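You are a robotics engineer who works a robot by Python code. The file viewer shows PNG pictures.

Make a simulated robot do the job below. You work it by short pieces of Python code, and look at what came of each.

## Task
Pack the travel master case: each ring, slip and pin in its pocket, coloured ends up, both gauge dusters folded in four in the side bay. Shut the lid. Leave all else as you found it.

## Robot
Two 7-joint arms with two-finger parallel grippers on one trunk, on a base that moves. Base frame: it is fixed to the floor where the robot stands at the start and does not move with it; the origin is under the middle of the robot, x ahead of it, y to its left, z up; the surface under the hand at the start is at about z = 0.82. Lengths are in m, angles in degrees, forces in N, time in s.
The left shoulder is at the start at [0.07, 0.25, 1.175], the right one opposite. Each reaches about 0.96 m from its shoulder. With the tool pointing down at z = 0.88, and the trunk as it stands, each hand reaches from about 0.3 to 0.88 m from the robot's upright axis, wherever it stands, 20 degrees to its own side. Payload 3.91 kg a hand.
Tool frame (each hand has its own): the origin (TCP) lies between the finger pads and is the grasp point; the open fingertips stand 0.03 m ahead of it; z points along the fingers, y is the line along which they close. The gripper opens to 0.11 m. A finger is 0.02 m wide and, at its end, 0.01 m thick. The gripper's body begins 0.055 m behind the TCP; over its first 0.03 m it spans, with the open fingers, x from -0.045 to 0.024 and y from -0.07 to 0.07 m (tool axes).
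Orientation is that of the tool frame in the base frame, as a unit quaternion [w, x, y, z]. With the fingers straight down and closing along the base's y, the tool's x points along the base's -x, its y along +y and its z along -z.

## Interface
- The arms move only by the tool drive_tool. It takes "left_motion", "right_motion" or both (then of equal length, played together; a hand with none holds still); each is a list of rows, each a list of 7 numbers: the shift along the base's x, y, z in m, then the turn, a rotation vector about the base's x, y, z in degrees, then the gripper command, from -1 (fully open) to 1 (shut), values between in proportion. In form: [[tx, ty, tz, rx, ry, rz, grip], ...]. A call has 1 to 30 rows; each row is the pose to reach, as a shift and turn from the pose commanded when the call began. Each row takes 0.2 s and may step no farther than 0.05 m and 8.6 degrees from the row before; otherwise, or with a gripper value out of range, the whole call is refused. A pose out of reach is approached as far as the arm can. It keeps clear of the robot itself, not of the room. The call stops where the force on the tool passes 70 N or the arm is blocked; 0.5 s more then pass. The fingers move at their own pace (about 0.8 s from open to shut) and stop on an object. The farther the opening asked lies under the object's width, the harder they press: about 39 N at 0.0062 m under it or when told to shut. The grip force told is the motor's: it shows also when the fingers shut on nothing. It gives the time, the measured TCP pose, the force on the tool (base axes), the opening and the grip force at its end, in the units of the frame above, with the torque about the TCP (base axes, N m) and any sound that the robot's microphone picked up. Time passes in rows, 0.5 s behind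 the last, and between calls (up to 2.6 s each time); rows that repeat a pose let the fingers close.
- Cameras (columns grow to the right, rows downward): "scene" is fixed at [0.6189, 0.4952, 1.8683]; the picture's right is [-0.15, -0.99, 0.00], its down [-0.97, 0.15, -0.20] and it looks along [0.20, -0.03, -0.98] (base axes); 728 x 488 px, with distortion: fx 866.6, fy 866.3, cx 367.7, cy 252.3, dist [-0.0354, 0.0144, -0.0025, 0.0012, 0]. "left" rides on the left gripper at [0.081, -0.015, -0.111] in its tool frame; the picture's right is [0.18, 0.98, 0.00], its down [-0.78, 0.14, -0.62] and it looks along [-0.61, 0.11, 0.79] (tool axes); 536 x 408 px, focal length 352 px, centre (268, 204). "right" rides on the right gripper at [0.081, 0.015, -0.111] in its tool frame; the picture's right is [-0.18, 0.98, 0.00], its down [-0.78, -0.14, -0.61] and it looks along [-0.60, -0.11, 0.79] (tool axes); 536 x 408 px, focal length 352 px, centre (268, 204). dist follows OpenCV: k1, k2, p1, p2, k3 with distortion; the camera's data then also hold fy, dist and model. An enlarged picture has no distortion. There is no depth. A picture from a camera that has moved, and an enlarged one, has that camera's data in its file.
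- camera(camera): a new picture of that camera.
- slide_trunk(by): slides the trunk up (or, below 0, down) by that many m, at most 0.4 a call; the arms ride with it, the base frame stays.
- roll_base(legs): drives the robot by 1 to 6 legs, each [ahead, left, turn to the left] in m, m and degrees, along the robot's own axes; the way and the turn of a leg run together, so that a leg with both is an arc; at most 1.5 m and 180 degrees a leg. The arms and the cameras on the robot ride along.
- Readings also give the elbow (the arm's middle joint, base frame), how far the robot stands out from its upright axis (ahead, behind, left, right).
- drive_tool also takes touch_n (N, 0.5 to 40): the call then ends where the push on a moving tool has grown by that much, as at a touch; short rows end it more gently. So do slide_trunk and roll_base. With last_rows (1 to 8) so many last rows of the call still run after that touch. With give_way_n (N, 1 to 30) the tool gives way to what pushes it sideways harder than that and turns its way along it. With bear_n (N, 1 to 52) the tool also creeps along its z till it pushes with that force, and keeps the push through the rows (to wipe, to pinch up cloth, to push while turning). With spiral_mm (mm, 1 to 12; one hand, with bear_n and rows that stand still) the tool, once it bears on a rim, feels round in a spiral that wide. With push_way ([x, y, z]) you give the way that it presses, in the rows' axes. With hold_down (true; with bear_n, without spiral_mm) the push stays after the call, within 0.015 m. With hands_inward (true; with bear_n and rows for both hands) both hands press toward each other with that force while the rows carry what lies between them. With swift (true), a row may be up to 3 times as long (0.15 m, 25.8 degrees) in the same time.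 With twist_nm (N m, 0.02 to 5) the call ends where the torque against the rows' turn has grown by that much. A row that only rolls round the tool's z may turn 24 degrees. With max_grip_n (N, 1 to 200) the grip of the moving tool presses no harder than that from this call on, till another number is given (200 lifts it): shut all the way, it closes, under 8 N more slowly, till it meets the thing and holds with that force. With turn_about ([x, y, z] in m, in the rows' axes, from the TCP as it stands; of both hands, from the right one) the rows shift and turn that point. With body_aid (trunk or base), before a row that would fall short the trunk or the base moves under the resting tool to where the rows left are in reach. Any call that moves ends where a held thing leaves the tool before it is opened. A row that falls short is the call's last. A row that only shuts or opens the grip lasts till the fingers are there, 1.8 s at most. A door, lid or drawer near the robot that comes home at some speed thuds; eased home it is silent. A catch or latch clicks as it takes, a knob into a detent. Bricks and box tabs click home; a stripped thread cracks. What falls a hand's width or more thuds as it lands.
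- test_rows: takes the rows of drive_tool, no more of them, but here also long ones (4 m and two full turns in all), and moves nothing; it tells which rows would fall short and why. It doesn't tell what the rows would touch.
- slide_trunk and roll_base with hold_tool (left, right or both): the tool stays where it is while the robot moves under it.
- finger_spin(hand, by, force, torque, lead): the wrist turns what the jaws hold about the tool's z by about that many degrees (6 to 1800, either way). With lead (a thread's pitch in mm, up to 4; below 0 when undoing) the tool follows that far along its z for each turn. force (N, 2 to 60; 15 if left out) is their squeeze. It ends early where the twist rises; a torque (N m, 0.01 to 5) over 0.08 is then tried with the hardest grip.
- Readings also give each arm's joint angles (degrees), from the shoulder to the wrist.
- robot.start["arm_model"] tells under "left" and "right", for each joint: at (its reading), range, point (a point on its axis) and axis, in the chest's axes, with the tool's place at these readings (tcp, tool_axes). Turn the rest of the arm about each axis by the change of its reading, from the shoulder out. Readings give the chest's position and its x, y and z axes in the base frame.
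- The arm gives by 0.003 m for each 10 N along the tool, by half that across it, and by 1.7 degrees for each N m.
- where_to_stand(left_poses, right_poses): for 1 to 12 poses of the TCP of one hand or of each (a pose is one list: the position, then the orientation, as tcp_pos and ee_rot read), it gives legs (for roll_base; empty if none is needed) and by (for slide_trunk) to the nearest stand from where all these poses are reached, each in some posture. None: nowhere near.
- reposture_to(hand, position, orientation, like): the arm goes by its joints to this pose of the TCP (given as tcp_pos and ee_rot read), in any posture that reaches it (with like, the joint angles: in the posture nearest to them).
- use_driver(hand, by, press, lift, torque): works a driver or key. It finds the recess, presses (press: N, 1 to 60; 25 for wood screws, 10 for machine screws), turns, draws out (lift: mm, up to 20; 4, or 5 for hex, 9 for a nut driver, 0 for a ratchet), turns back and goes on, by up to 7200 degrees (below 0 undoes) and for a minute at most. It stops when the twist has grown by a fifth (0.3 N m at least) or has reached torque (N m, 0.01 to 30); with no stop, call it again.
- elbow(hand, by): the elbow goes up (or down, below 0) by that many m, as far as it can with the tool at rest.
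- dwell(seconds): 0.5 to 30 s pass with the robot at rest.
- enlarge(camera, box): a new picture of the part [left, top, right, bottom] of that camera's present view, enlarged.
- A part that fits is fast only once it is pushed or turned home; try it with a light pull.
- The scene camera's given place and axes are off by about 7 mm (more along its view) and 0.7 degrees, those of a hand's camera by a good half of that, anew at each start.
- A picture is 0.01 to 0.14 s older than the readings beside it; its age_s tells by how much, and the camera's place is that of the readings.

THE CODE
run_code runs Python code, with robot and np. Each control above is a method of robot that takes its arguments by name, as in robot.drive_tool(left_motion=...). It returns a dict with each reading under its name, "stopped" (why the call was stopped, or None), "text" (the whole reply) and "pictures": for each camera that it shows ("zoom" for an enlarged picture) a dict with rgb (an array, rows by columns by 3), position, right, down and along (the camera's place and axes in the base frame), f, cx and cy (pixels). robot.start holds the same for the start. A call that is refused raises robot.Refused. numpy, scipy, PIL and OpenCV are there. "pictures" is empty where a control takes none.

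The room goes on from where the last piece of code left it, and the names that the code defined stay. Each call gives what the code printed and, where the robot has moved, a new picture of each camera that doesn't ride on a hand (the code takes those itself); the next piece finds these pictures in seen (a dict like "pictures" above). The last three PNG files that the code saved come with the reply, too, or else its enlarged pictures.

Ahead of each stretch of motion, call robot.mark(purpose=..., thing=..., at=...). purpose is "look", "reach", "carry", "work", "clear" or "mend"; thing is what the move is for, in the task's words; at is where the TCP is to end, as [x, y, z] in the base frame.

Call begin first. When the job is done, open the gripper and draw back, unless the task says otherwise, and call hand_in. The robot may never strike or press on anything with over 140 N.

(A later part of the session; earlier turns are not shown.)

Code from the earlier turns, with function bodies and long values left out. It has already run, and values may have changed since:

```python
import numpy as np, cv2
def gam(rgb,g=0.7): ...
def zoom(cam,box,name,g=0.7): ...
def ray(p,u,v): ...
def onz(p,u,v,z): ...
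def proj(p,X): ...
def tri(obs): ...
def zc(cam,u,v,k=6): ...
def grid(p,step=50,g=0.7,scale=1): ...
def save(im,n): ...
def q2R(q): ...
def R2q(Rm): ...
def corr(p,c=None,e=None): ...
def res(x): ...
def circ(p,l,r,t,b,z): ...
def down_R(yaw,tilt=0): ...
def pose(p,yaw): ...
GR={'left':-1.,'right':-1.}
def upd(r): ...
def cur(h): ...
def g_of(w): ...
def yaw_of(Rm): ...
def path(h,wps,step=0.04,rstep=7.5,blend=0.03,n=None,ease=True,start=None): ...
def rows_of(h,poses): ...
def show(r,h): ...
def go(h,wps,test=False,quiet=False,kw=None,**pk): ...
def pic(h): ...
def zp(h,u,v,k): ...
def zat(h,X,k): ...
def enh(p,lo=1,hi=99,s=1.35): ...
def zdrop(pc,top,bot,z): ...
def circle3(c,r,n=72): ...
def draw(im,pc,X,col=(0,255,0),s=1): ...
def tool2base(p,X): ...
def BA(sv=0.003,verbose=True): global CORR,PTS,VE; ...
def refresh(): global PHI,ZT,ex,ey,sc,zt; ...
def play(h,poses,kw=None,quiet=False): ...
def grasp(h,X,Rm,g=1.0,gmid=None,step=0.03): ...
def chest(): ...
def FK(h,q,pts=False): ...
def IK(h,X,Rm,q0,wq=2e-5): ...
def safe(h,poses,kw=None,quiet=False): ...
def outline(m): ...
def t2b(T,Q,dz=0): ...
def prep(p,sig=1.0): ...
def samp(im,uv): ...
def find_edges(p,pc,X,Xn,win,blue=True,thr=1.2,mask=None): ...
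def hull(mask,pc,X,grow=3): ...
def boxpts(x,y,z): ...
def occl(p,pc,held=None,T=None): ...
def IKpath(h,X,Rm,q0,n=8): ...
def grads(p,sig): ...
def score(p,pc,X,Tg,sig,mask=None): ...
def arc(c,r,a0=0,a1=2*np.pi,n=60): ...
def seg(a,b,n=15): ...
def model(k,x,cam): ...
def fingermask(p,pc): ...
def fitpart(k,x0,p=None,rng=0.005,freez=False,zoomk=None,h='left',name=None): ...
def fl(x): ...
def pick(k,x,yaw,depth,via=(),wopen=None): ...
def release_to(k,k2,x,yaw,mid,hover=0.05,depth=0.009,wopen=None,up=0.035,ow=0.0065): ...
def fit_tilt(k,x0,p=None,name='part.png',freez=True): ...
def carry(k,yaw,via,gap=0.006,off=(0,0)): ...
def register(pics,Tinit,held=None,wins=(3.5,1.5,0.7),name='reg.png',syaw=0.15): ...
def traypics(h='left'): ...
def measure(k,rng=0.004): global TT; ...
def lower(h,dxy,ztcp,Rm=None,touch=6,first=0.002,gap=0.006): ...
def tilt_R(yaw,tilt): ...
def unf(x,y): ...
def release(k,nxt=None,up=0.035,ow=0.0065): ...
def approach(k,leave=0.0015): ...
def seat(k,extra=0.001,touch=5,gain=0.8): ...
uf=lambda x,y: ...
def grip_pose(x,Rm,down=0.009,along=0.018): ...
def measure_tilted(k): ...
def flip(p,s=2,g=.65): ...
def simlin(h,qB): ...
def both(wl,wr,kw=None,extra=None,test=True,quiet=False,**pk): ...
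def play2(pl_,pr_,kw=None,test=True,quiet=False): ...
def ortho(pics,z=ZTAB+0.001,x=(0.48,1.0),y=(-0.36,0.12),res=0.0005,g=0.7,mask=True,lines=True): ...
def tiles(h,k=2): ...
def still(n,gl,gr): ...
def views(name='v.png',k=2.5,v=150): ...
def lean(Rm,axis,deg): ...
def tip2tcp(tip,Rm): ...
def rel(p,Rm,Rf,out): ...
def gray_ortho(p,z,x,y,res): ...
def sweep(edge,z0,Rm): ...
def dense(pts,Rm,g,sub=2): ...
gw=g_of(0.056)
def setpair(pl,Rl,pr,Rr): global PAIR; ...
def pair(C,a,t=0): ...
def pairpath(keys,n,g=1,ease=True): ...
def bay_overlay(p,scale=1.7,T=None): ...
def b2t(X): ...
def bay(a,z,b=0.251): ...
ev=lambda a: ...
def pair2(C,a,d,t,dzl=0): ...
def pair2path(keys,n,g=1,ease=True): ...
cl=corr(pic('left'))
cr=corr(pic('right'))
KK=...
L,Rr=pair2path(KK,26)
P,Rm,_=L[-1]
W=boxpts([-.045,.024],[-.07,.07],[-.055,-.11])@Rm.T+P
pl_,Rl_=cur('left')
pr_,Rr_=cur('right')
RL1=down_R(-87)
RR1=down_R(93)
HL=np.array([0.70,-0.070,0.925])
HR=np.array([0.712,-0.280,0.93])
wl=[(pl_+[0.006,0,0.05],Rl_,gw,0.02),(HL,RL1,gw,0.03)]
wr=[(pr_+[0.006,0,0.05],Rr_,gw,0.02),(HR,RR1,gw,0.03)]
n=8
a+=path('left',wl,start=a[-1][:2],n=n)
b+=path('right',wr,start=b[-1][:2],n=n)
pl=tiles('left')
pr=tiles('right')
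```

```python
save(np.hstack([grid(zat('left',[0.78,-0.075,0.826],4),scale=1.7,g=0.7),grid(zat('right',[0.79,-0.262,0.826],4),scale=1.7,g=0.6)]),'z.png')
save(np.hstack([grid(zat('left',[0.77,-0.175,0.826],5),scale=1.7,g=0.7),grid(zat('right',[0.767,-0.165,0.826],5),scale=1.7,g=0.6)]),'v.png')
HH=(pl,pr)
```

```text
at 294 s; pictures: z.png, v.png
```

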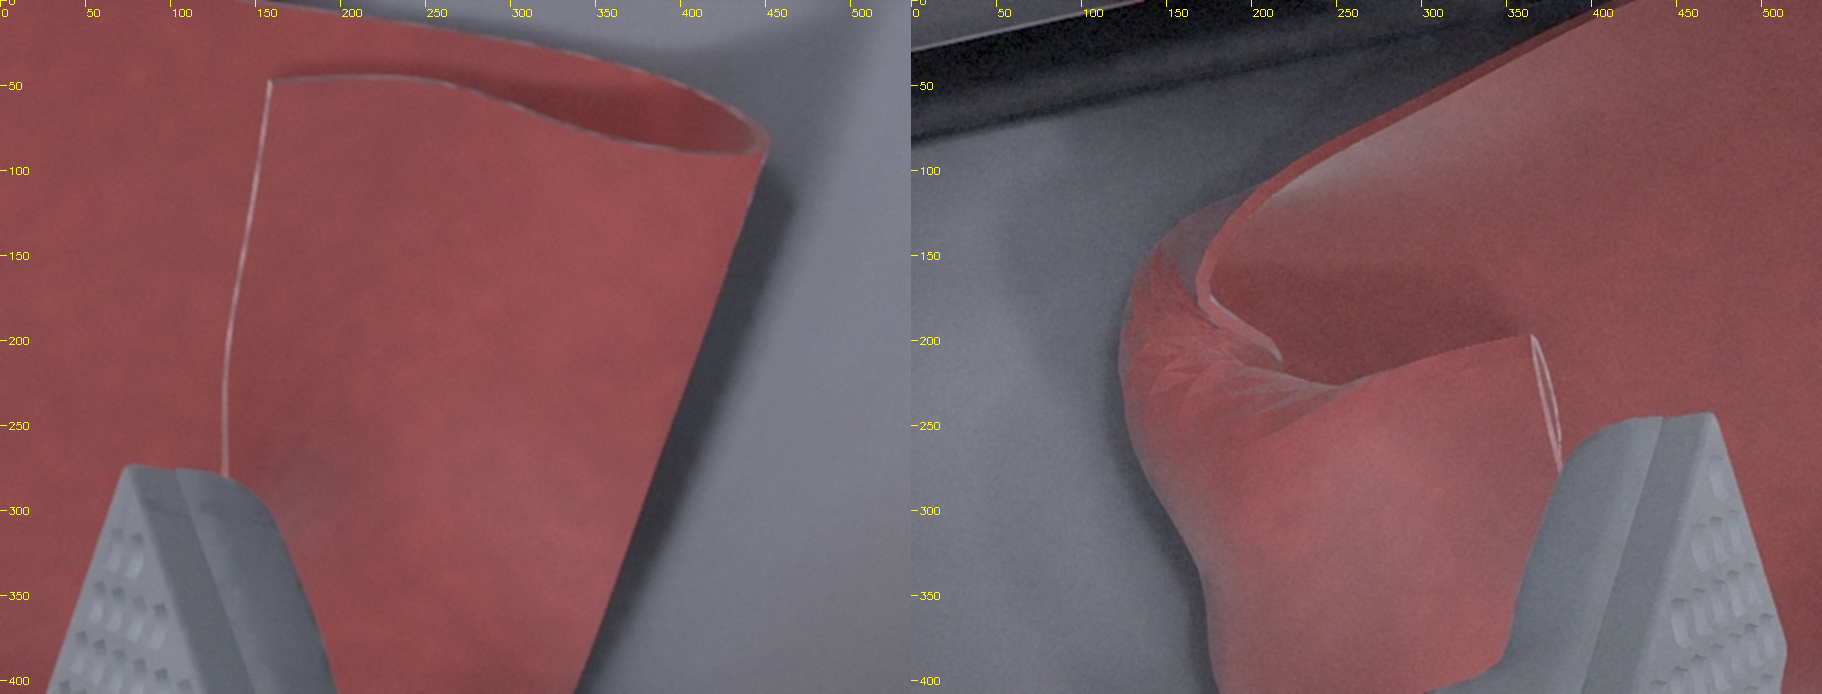

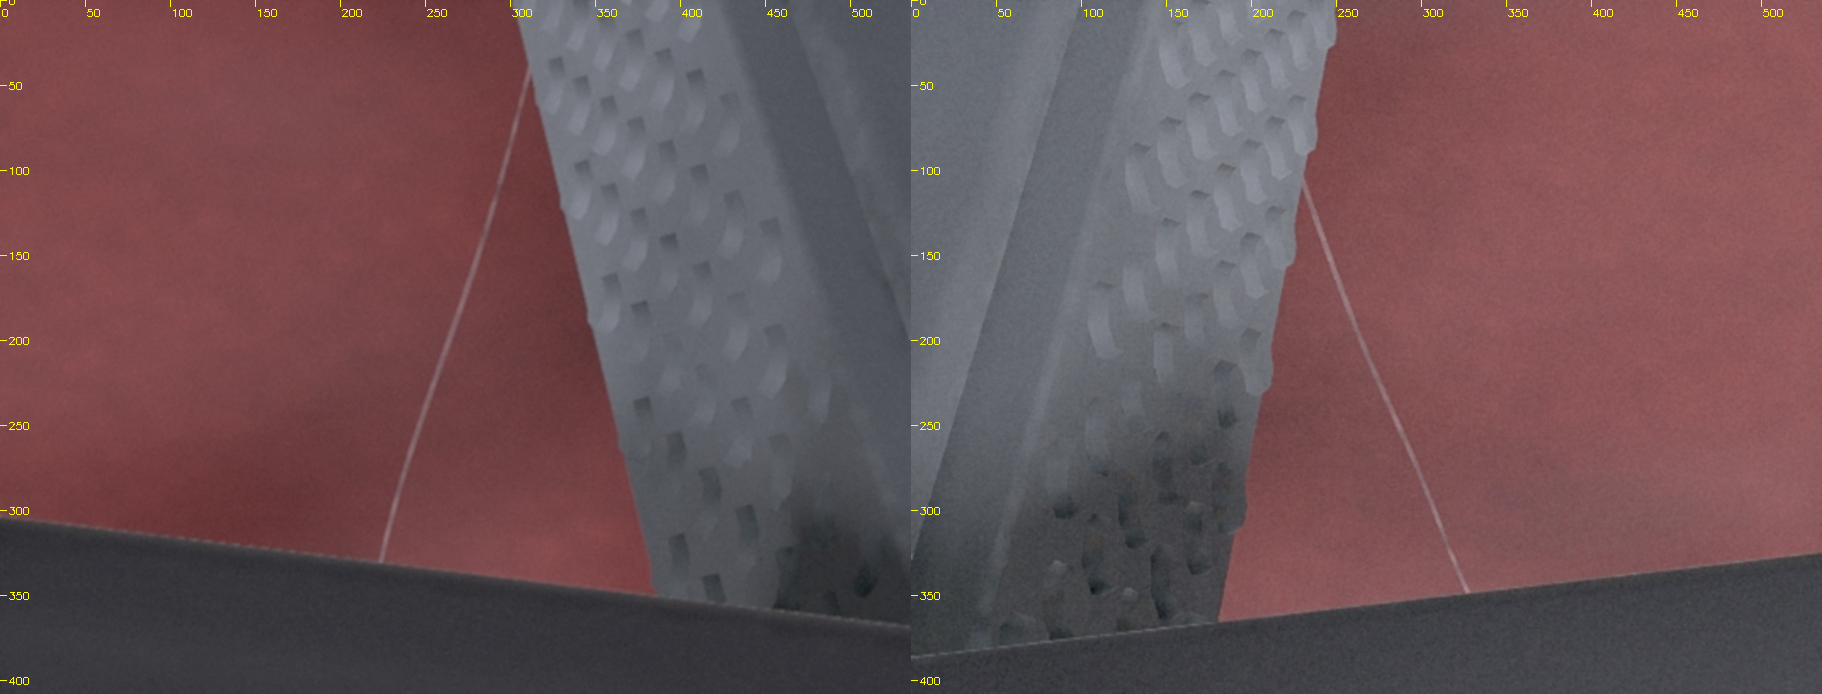

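```python
RS=down_R(94);ys=-0.238
def sp(x,h): return np.array([x+0.028,ys+0.07*(x-0.767),0.8545+h])
robot.mark(purpose='reach',thing='red gauge duster (turned-back hem)',at=fl(sp(0.767,0.0015)))
r=safe('right',path('right',[(sp(0.764,0.035),RS,gw,0.03),(sp(0.766,0.0015),RS,gw,0.014)]))
z0=grid(zp('right',290,140,2.5),scale=1.7,g=0.6)
robot.mark(purpose='work',thing='red gauge duster (flip the hem open)',at=fl(sp(0.85,0.018)))
pts=[sp(x,h) for x,h in[(0.766,0.0015),(0.775,0.0015),(0.783,0.002),(0.791,0.011),(0.802,0.022),(0.817,0.030),(0.835,0.027),(0.85,0.018)]]
r=safe('right',dense(pts,RS,gw,2))
pl=tiles('left');pr=tiles('right')
save(np.hstack([z0,grid(pr[0],scale=1.7,g=0.55)]),'z.png')
save(np.hstack([ortho(q,z=0.8235,x=(0.56,0.92),y=(-0.34,0.02),res=0.0004,g=0.55) for q in(pl,pr)]),'o.png')
```

```text
right pos [ 0.794  -0.2374  0.8552] yaw 93.9 z [-0.003 -0.    -1.   ] F [0.1, 0.4, 0.1] T [-0.07, 0.01, 0.0] w 0.0556 gf 0.0 q [96.5, 26.9, -109.4, 89.3, 96.1, -73.7, -33.7]
  > right joints allow a turn about the tool's z of: [220.0, -130.0]
right pos [ 0.8778 -0.2324  0.8724] yaw 93.9 z [-0.003 -0.    -1.   ] F [0.2, 0.4, -0.6] T [-0.07, 0.02, 0.0] w 0.0556 gf 0.0 q [95.4, 19.3, -107.7, 69.2, 100.6, -77.0, -46.3]
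  > right joints allow a turn about the tool's z of: [220.0, -120.0]
at 299 s; pictures: scene, z.png, o.png
```

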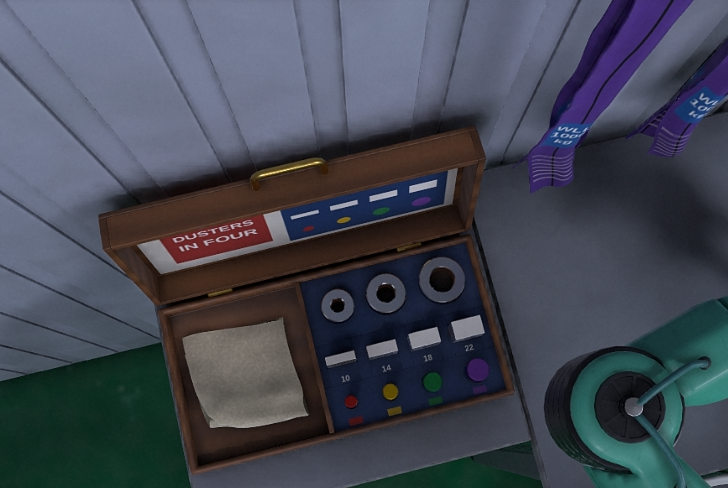

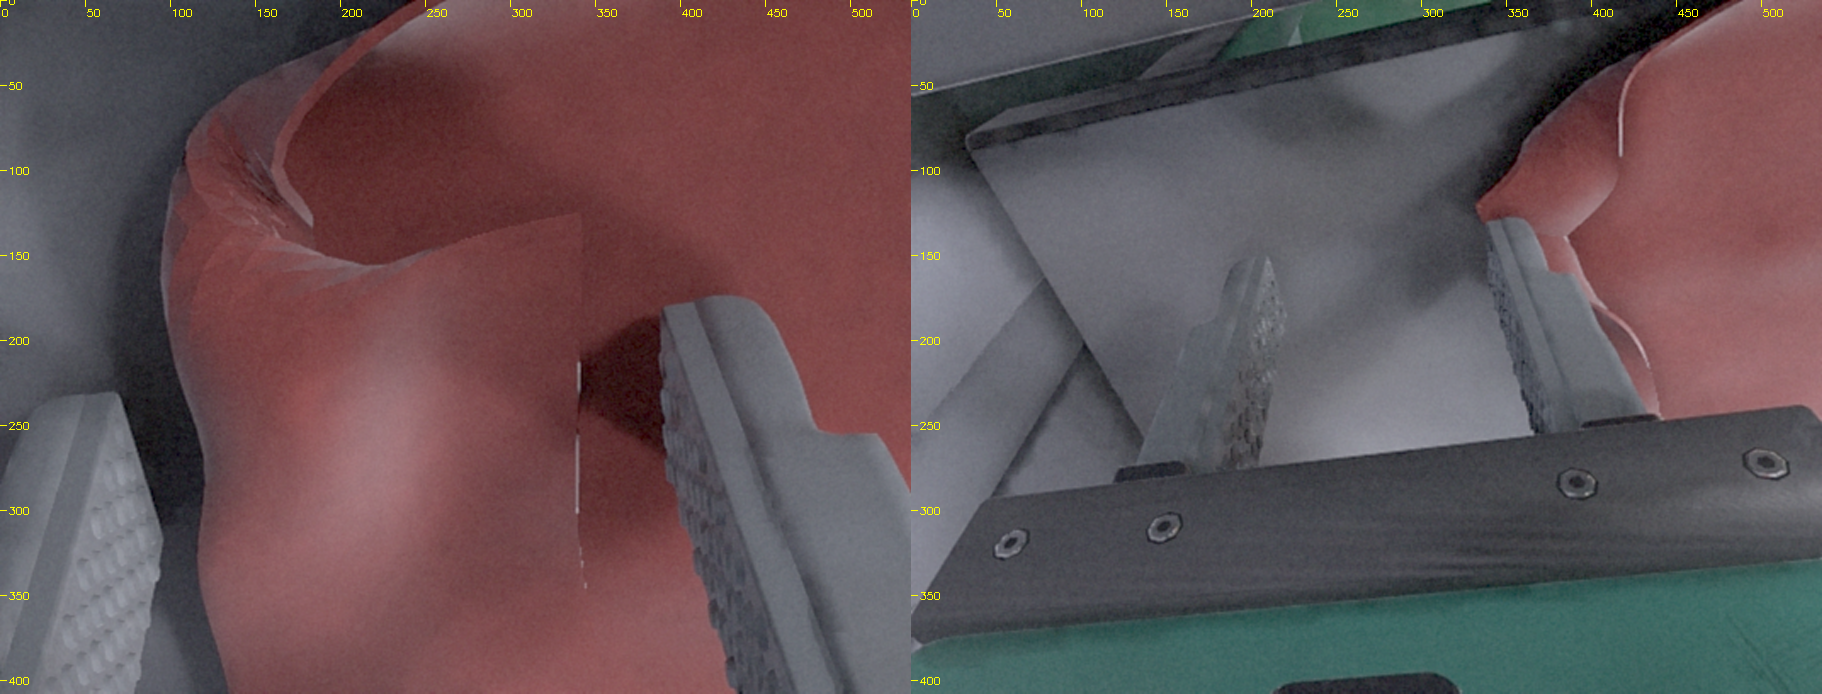

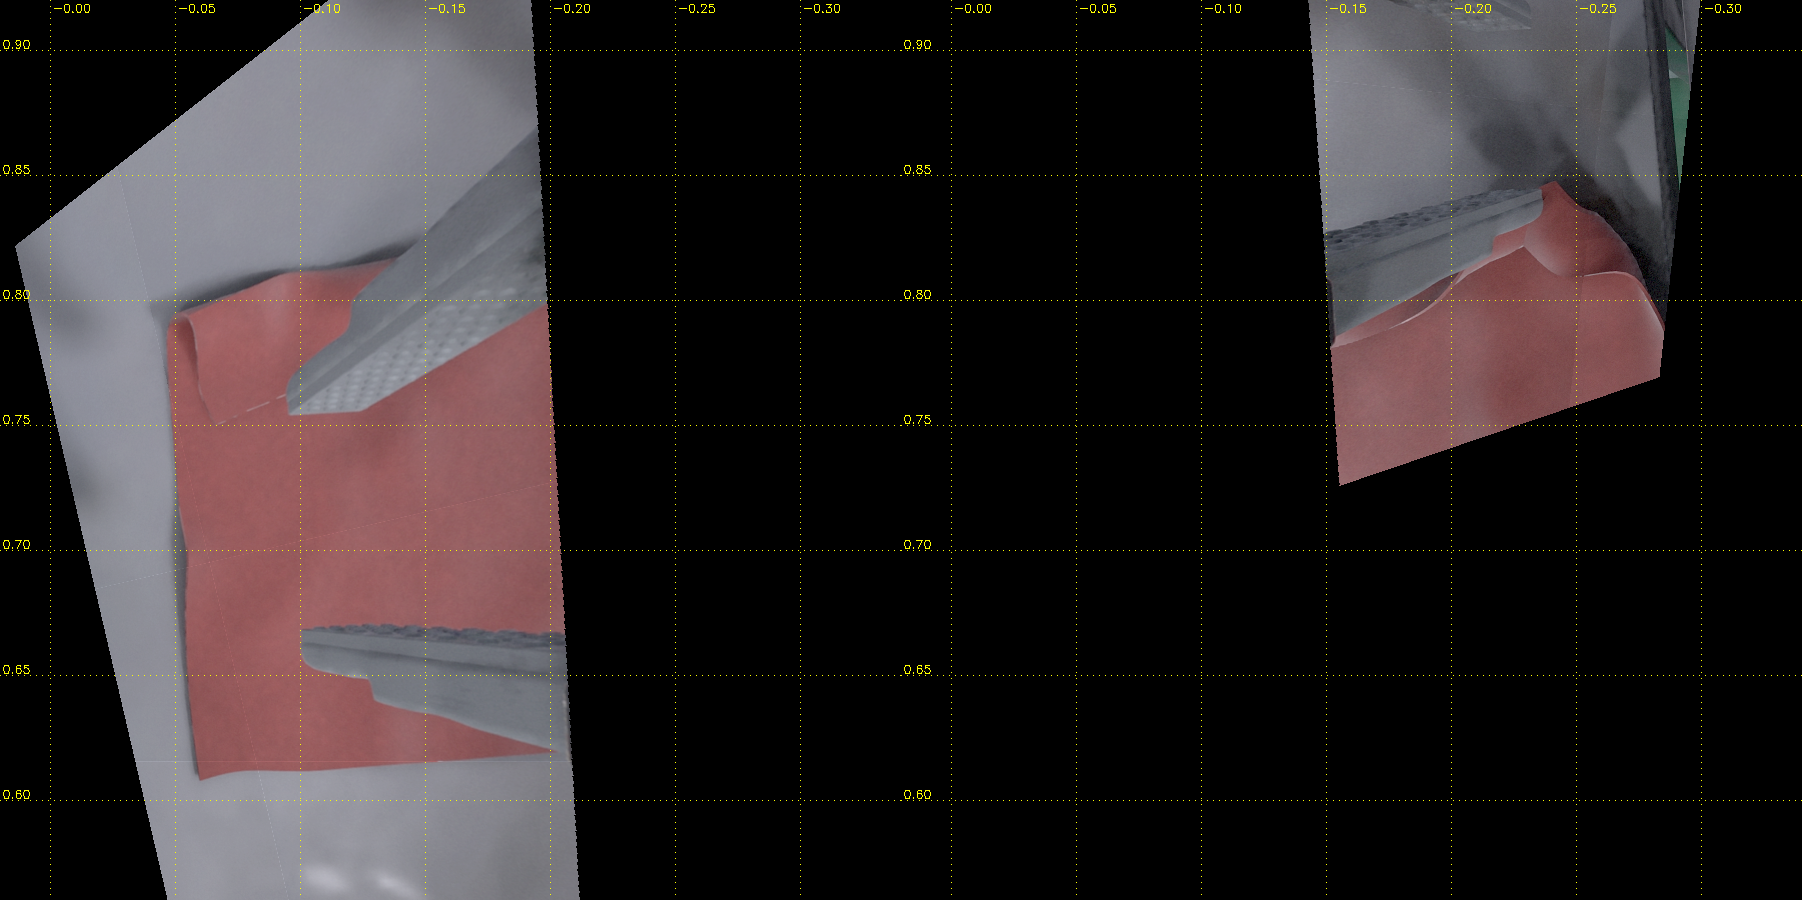

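```python
save(np.hstack([grid(zp('right',410,140,2.2),scale=1.7,g=0.6),grid(zp('left',380,190,2.2),scale=1.7,g=0.6)]),'z.png')
cl=corr(pic('left'));cr=corr(pic('right'));print(cl['position'],cr['position'])
for u,v in[(333,119),(385,138),(400,175),(425,195),(435,220),(440,243),(417,92)]: print((u,v),[onz(cr,u,v,z).round(3).tolist() for z in(0.826,0.84,0.855)])
```

```text
[0.6781 0.0109 1.0364] [ 0.8705 -0.3156  0.98  ]
(333, 119) [[0.848, -0.243, 0.826], [0.85, -0.25, 0.84], [0.852, -0.257, 0.855]]
(385, 138) [[0.823, -0.231, 0.826], [0.827, -0.239, 0.84], [0.832, -0.247, 0.855]]
(400, 175) [[0.813, -0.208, 0.826], [0.818, -0.218, 0.84], [0.824, -0.229, 0.855]]
(425, 195) [[0.798, -0.194, 0.826], [0.805, -0.205, 0.84], [0.812, -0.217, 0.855]]
(435, 220) [[0.789, -0.175, 0.826], [0.797, -0.188, 0.84], [0.805, -0.201, 0.855]]
(440, 243) [[0.783, -0.156, 0.826], [0.791, -0.17, 0.84], [0.799, -0.186, 0.855]]
(417, 92) [[0.811, -0.252, 0.826], [0.816, -0.258, 0.84], [0.822, -0.264, 0.855]]
at 299 s; pictures: z.png
```

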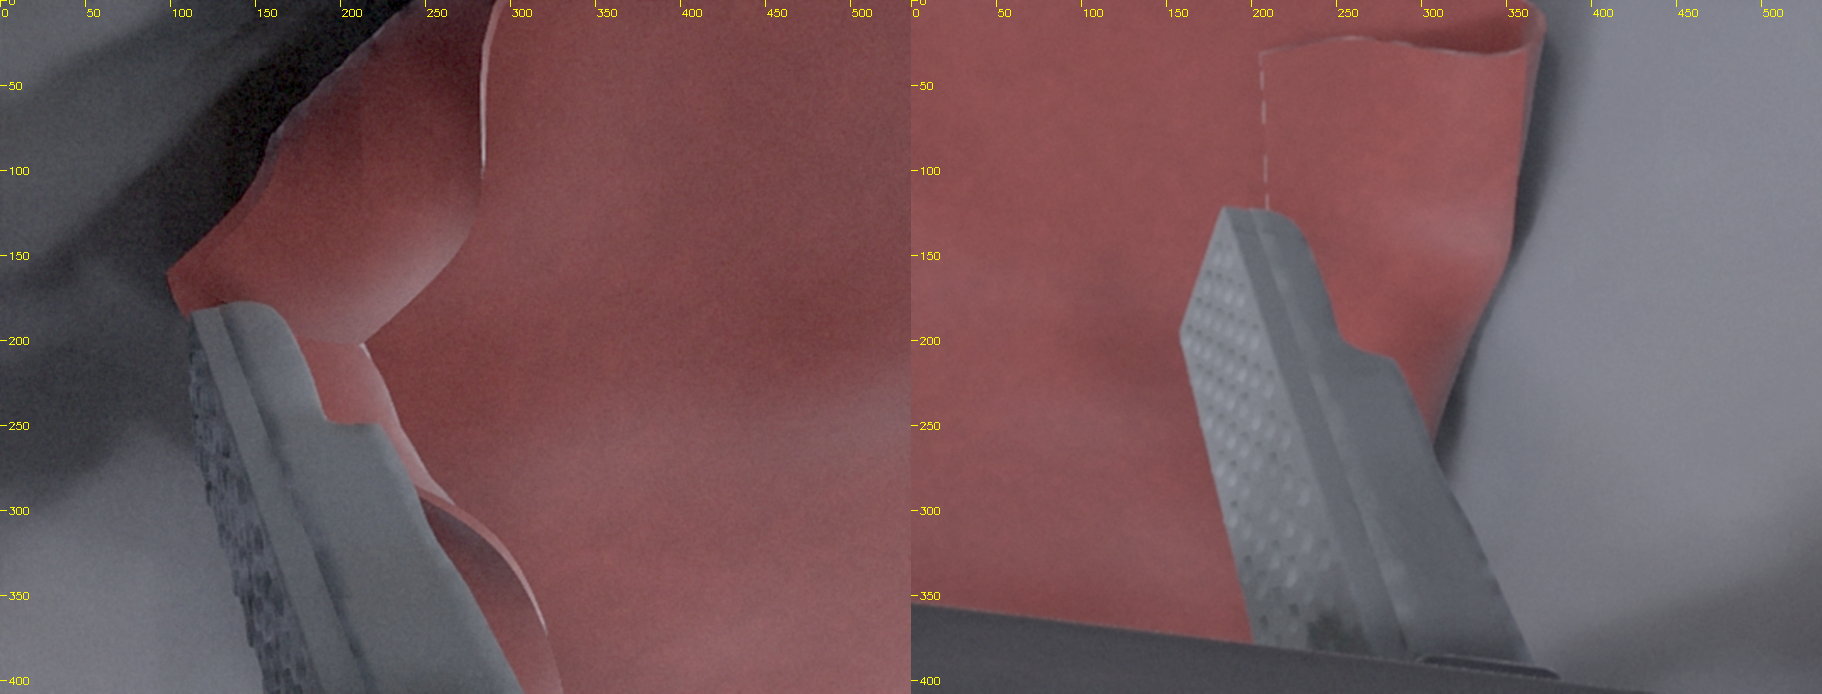

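```python
RS=down_R(100);g64=g_of(0.064)
def sp(x,h,z0=0.8545): return np.array([x+0.0315,-0.112+0.0055+0.1*(x-0.757),z0+h])
robot.mark(purpose='reach',thing='red gauge duster (left part of the turned-back hem)',at=fl(sp(0.756,0.001)))
p0,_=cur('right')
wl=[(np.array([0.655,0.005,0.945]),RL1,gw),(np.array([0.65,0.012,0.945]),RL1,gw)]
wr=[(p0+[-0.008,0.006,0.03],down_R(95),gw,0.025),(sp(0.757,0.04),RS,g64,0.035),(sp(0.756,0.004),RS,g64,0.016)]
r=both(wl,wr)
r=play('right',[(sp(0.756,0.002),RS,g64),(sp(0.756,0.0),RS,g64),(sp(0.756,-0.002),RS,g64),(sp(0.756,-0.004),RS,g64)],kw=dict(touch_n=1.5))
pl=tiles('left')
save(np.hstack([grid(zp('right',290,140,2.5),scale=1.7,g=0.6),grid(zat('left',[0.79,-0.16,0.83],2.2),scale=1.7,g=0.6)]),'z.png')
```

```text
left pos [0.6502 0.0115 0.9445] yaw -86.9 z [ 0.003  0.    -1.   ] F [0.2, -0.1, 0.2] T [0.0, 0.01, 0.0] w 0.056 gf 0.0 q [93.7, 40.0, -91.0, 118.9, 92.9, -89.9, -7.7]
right pos [ 0.7873 -0.1059  0.8594] yaw 100.1 z [ 0.003  0.    -1.   ] F [-0.1, 0.0, -0.2] T [0.0, -0.01, 0.0] w 0.0645 gf 0.0 q [95.1, 11.1, -107.2, 80.9, 97.4, -74.7, -32.3]
  > left joints allow a turn about the tool's z of: [160.0, -180.0]
  > right joints allow a turn about the tool's z of: [210.0, -140.0]
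right pos [ 0.7876 -0.1075  0.8539] yaw 100.1 z [ 0.003  0.    -1.   ] F [0.0, 0.3, 0.4] T [-0.04, 0.01, 0.0] w 0.0645 gf 0.1 q [94.6, 11.3, -107.3, 80.9, 97.0, -74.4, -32.4]
STOPPED: stopped in row 4 (right hand): the force on the tool changed by as much as was asked; the commanded pose now lies on the row's line, as far along as the tool got
  > right joints allow a turn about the tool's z of: [210.0, -140.0]
  > stopped in row 4 (right hand): the force on the tool changed by as much as was asked; the commanded pose now lies on the row's line, as far along as the tool got
at 304 s; pictures: scene, z.png
```

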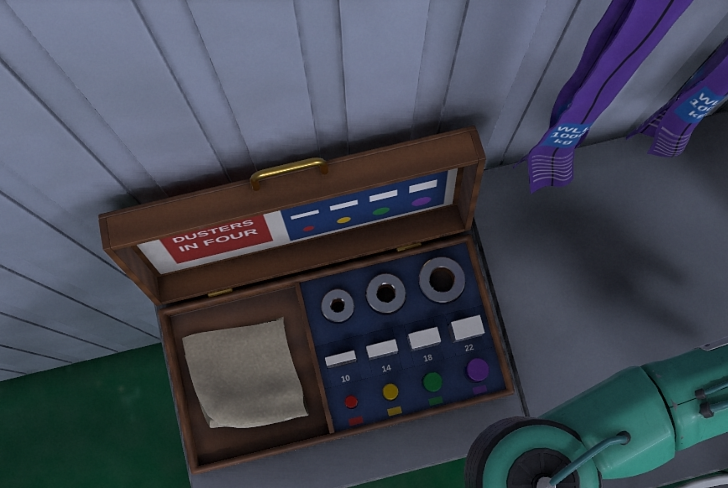

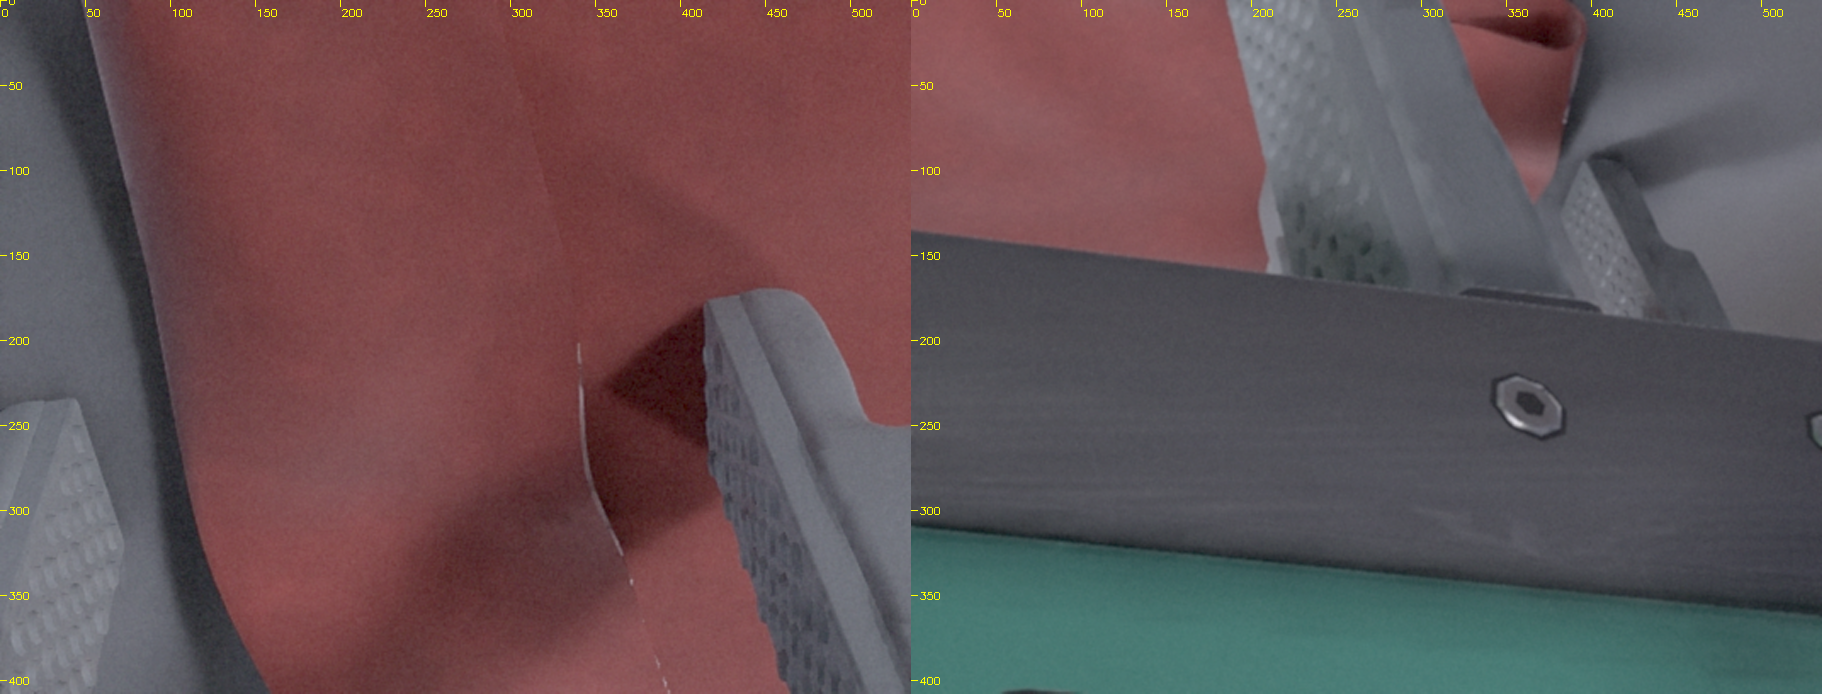

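```python
Z0=0.8539
robot.mark(purpose='work',thing='red gauge duster (flip the hem open)',at=fl(sp(0.85,0.012,Z0)))
pts=[sp(x,h,Z0)+[0,-0.001,0] for x,h in[(0.756,0),(0.758,0.0008),(0.770,0.0008),(0.782,0.0008)]]
r=safe('right',dense(pts,RS,g64,2))
save(np.hstack([grid(zp('right',290,140,2.5),scale=1.7,g=0.6),grid(pic('right'),scale=1.7,g=0.6)]),'z.png')
```

```text
right pos [ 0.8131 -0.1049  0.8542] yaw 99.8 z [-0.004  0.001 -1.   ] F [0.1, 0.5, 0.0] T [-0.07, 0.01, 0.0] w 0.0645 gf 0.0 q [93.5, 9.3, -106.2, 74.4, 97.8, -75.9, -36.5]
  > right joints allow a turn about the tool's z of: [210.0, -130.0]
at 305 s; pictures: scene, z.png
```

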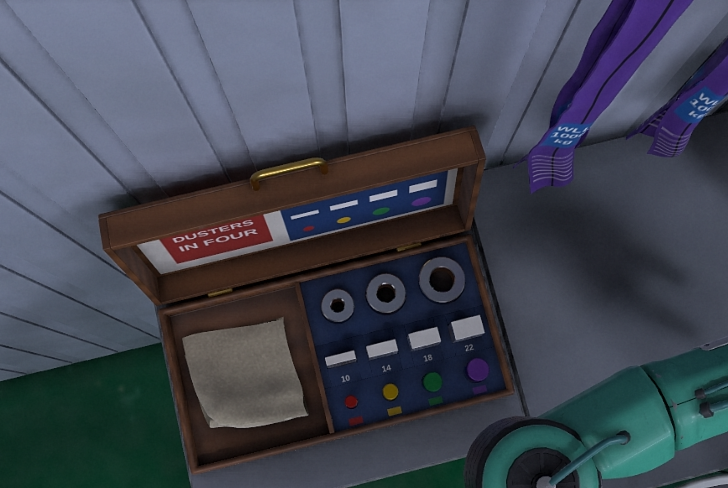

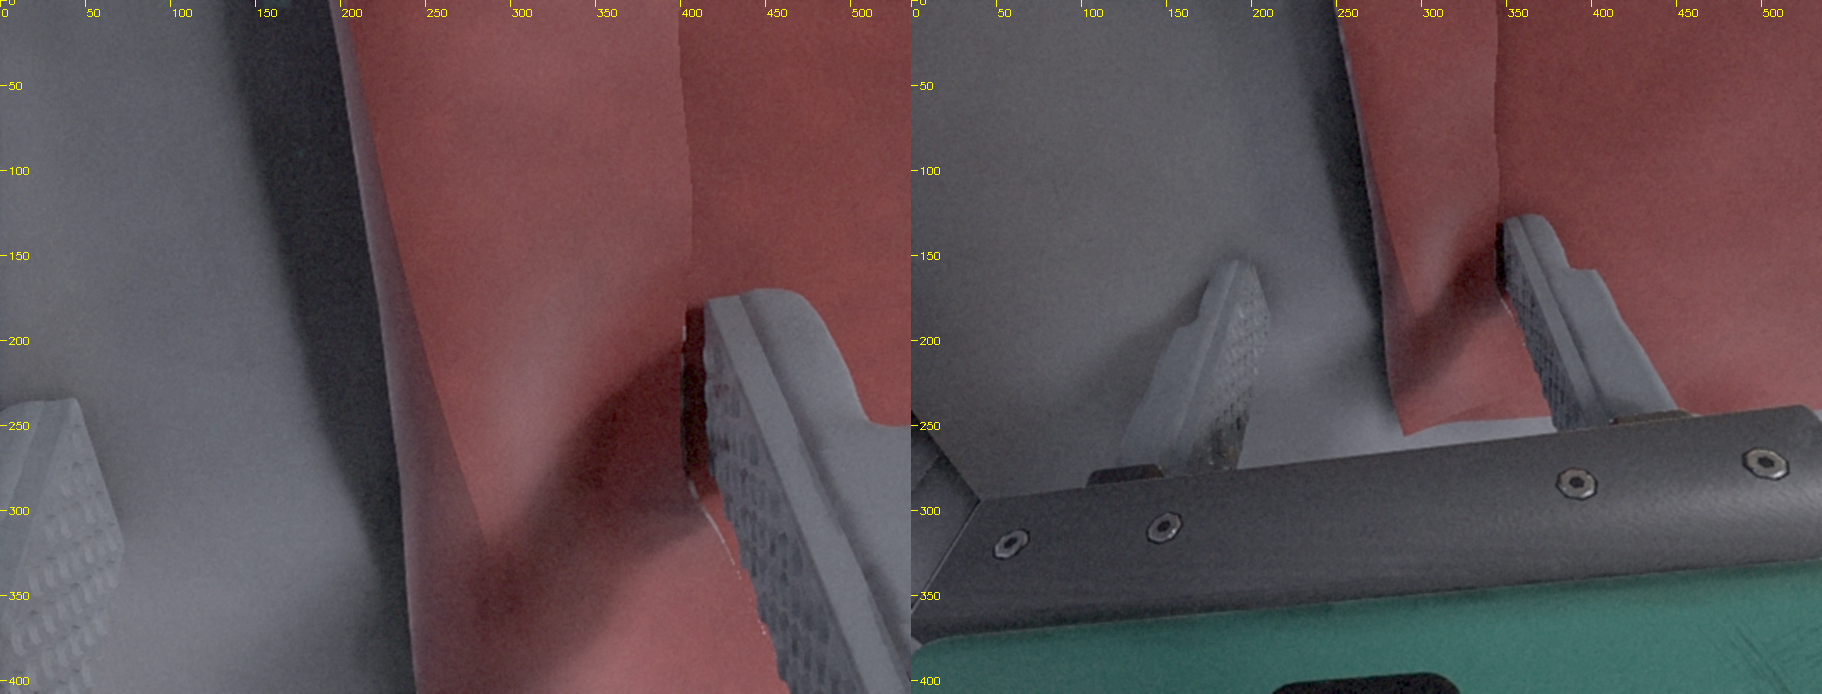

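```python
pts=[sp(x,h,Z0)+[0,-0.001,0] for x,h in[(0.782,0.0008),(0.791,0.006),(0.802,0.014),(0.816,0.019),(0.834,0.015),(0.852,0.007)]]
r=safe('right',dense(pts,RS,g64,2))
z0=grid(pic('right'),scale=1.7,g=0.6)
save(np.hstack([z0,grid(pic('left'),scale=1.7,g=0.6)]),'z.png')
```

```text
right pos [ 0.8843 -0.0976  0.8607] yaw 99.8 z [ 0.002 -0.001 -1.   ] F [-0.2, 0.3, 0.0] T [-0.04, -0.03, 0.01] w 0.0645 gf 0.1 q [91.4, 2.1, -104.6, 54.3, 99.4, -78.9, -49.0]
  > right joints allow a turn about the tool's z of: [220.0, -120.0]
at 308 s; pictures: scene, z.png
```

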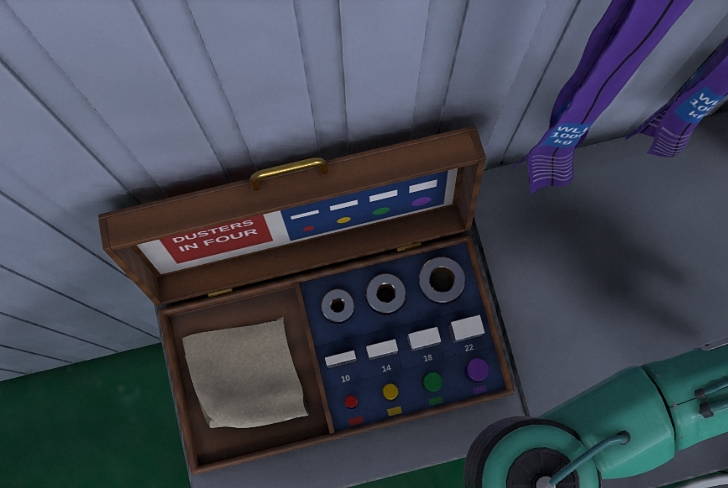

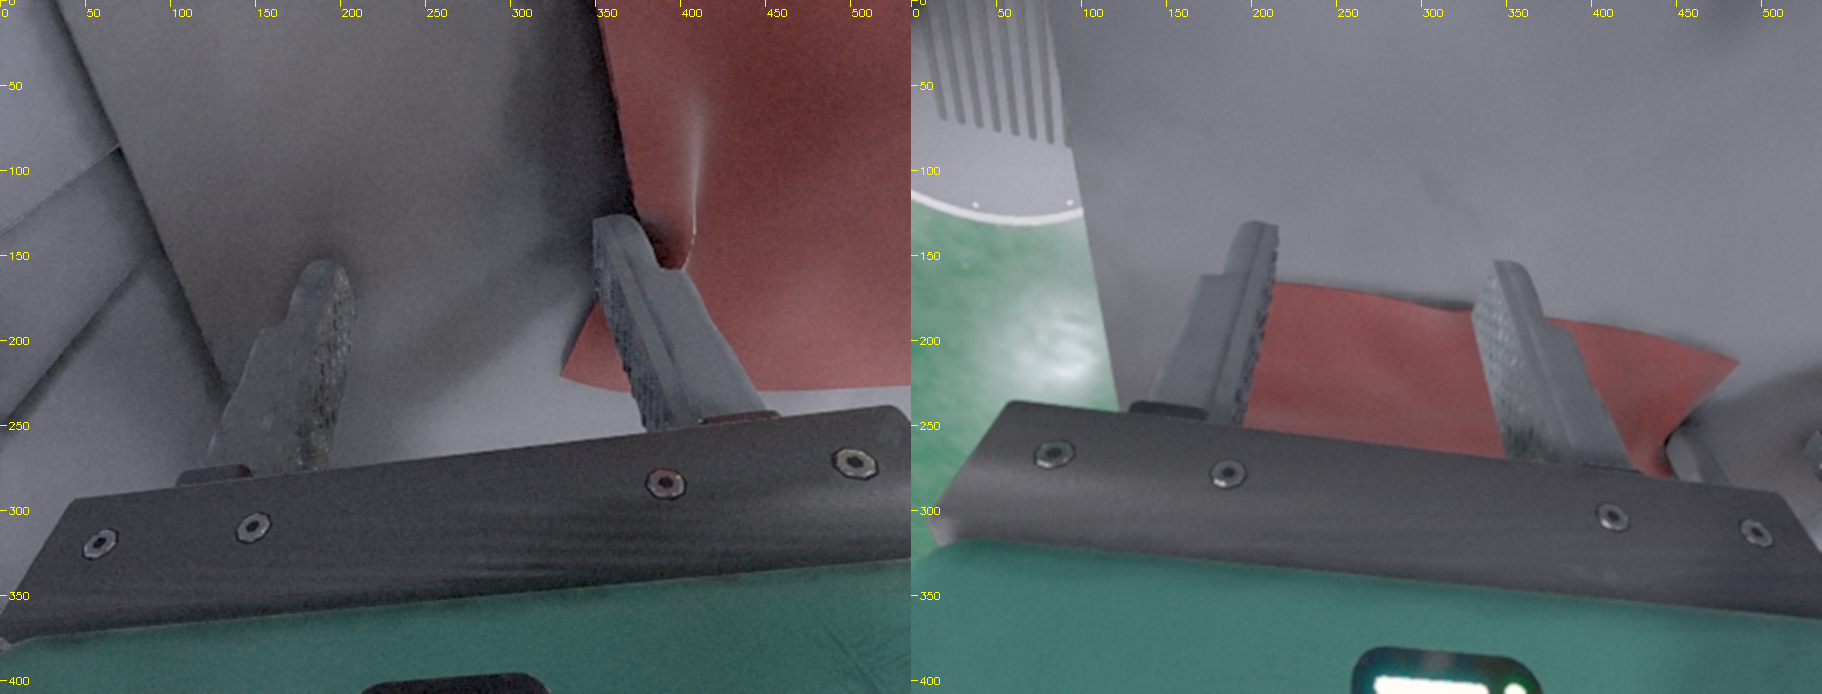

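```python
save(np.hstack([grid(zp('right',390,95,2.2),scale=1.7,g=0.55),grid(zp('left',450,245,5),scale=1.7,g=0.6)]),'z.png')
pr=tiles('right');save(ortho(pr,z=0.8235,x=(0.72,0.92),y=(-0.22,0.0),res=0.00025,g=0.55),'o.png')
```

```text
at 308 s; pictures: z.png, o.png
```

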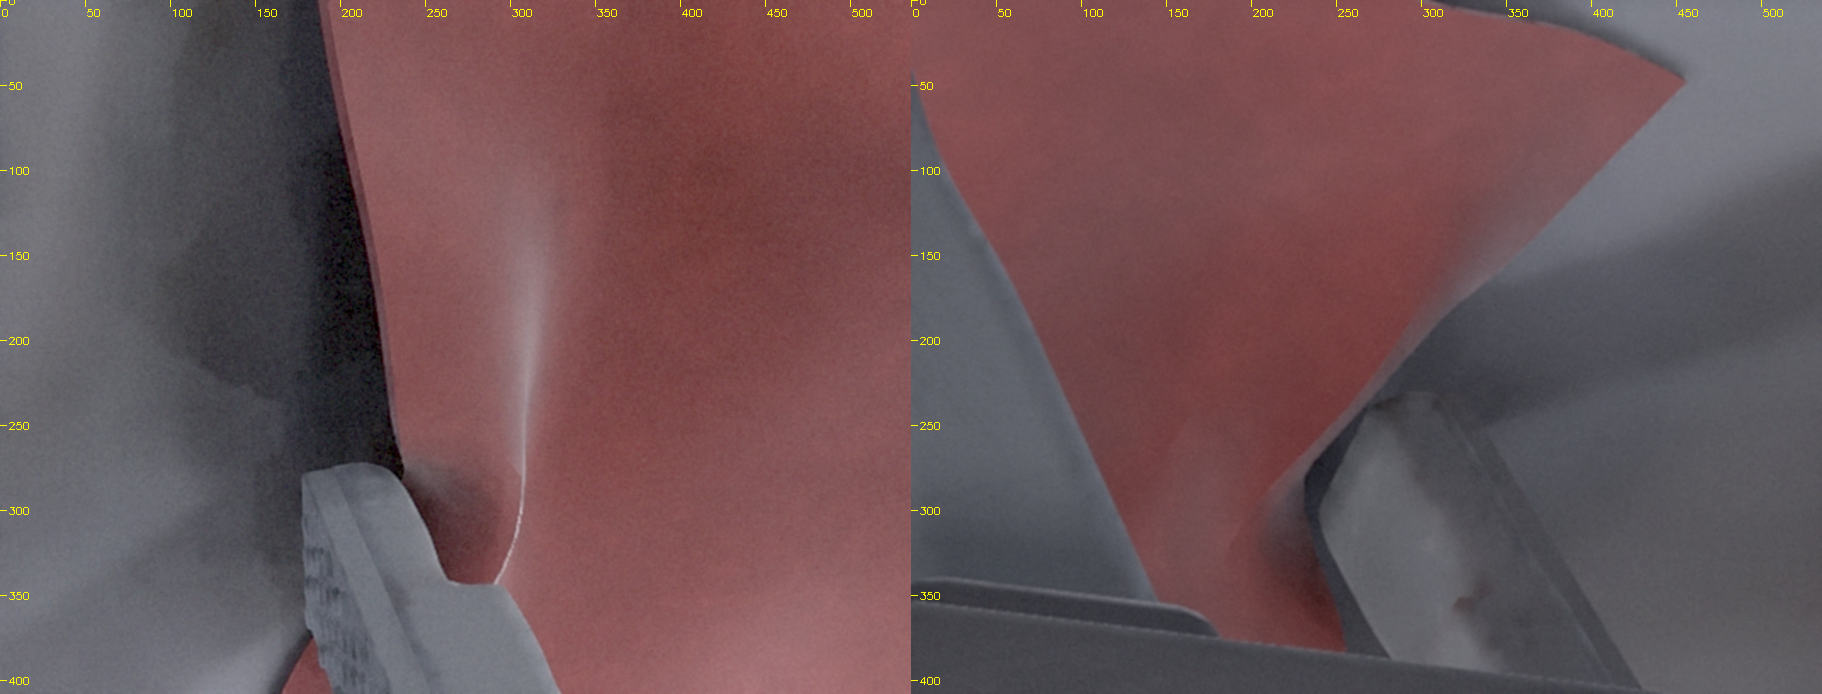

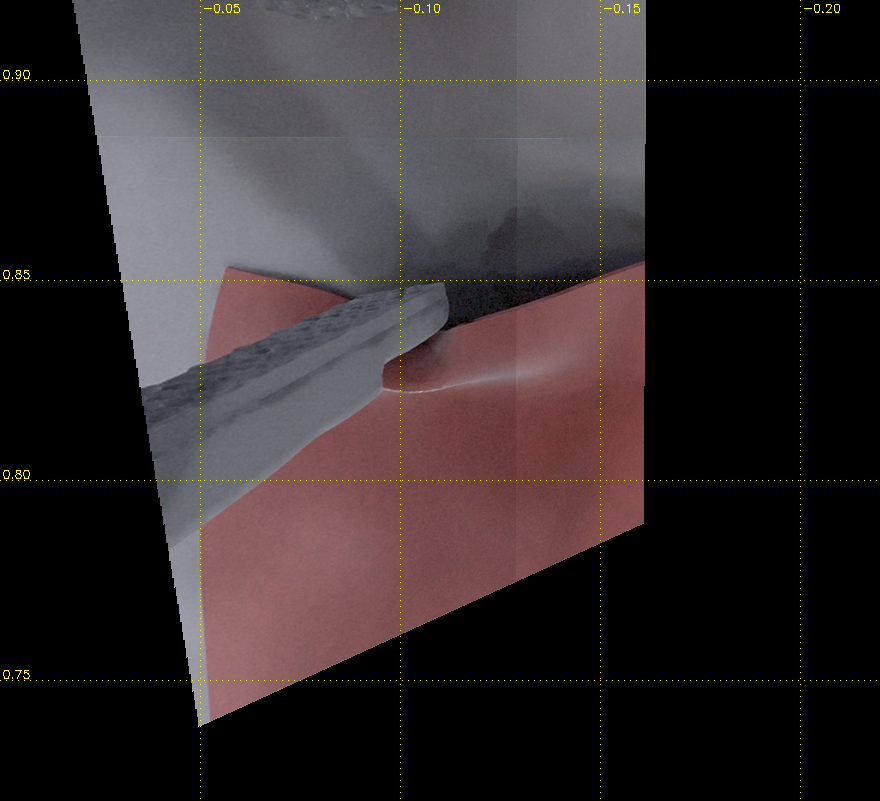

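```python
p0,_=cur('right')
HL=np.array([0.731,-0.068,0.915]);HR=np.array([0.747,-0.282,0.92]);RL1=down_R(-86.5);RR1=down_R(93.5)
robot.mark(purpose='reach',thing='red gauge duster (centre line, first fold)',at=fl(HR-[0,0,0.065]))
wl=[(np.array([0.665,0.0,0.945]),RL1,gw,0.006),(HL,RL1,gw,0.02)]
wr=[(p0+[0.004,-0.004,0.035],RS,g64,0.02),(np.array([0.83,-0.19,0.925]),down_R(96),gw),(HR,RR1,gw)]
r=both(wl,wr)
pl=tiles('left');pr=tiles('right')
save(np.hstack([grid(pl[0],scale=1.7,g=0.55),grid(pr[0],scale=1.7,g=0.55)]),'z.png')
save(np.hstack([ortho(q,z=0.8235,x=(0.56,0.92),y=(-0.34,0.02),res=0.0004,g=0.55) for q in(pl,pr)]),'o.png')
```

```text
left pos [ 0.7308 -0.0681  0.915 ] yaw -86.4 z [-0.003 -0.    -1.   ] F [0.0, 0.0, 0.0] T [0.0, -0.02, -0.02] w 0.056 gf 0.0 q [90.6, 25.5, -92.0, 99.5, 90.1, -88.2, -12.1]
right pos [ 0.7467 -0.2828  0.9205] yaw 93.7 z [-0.     0.006 -1.   ] F [0.3, 0.3, -0.2] T [-0.04, 0.03, 0.01] w 0.0575 gf 0.1 q [102.4, 36.9, -107.0, 102.0, 97.8, -78.5, -31.3]
  > left joints allow a turn about the tool's z of: [160.0, -180.0]
  > right joints allow a turn about the tool's z of: [210.0, -140.0]
at 311 s; pictures: scene, z.png, o.png
```

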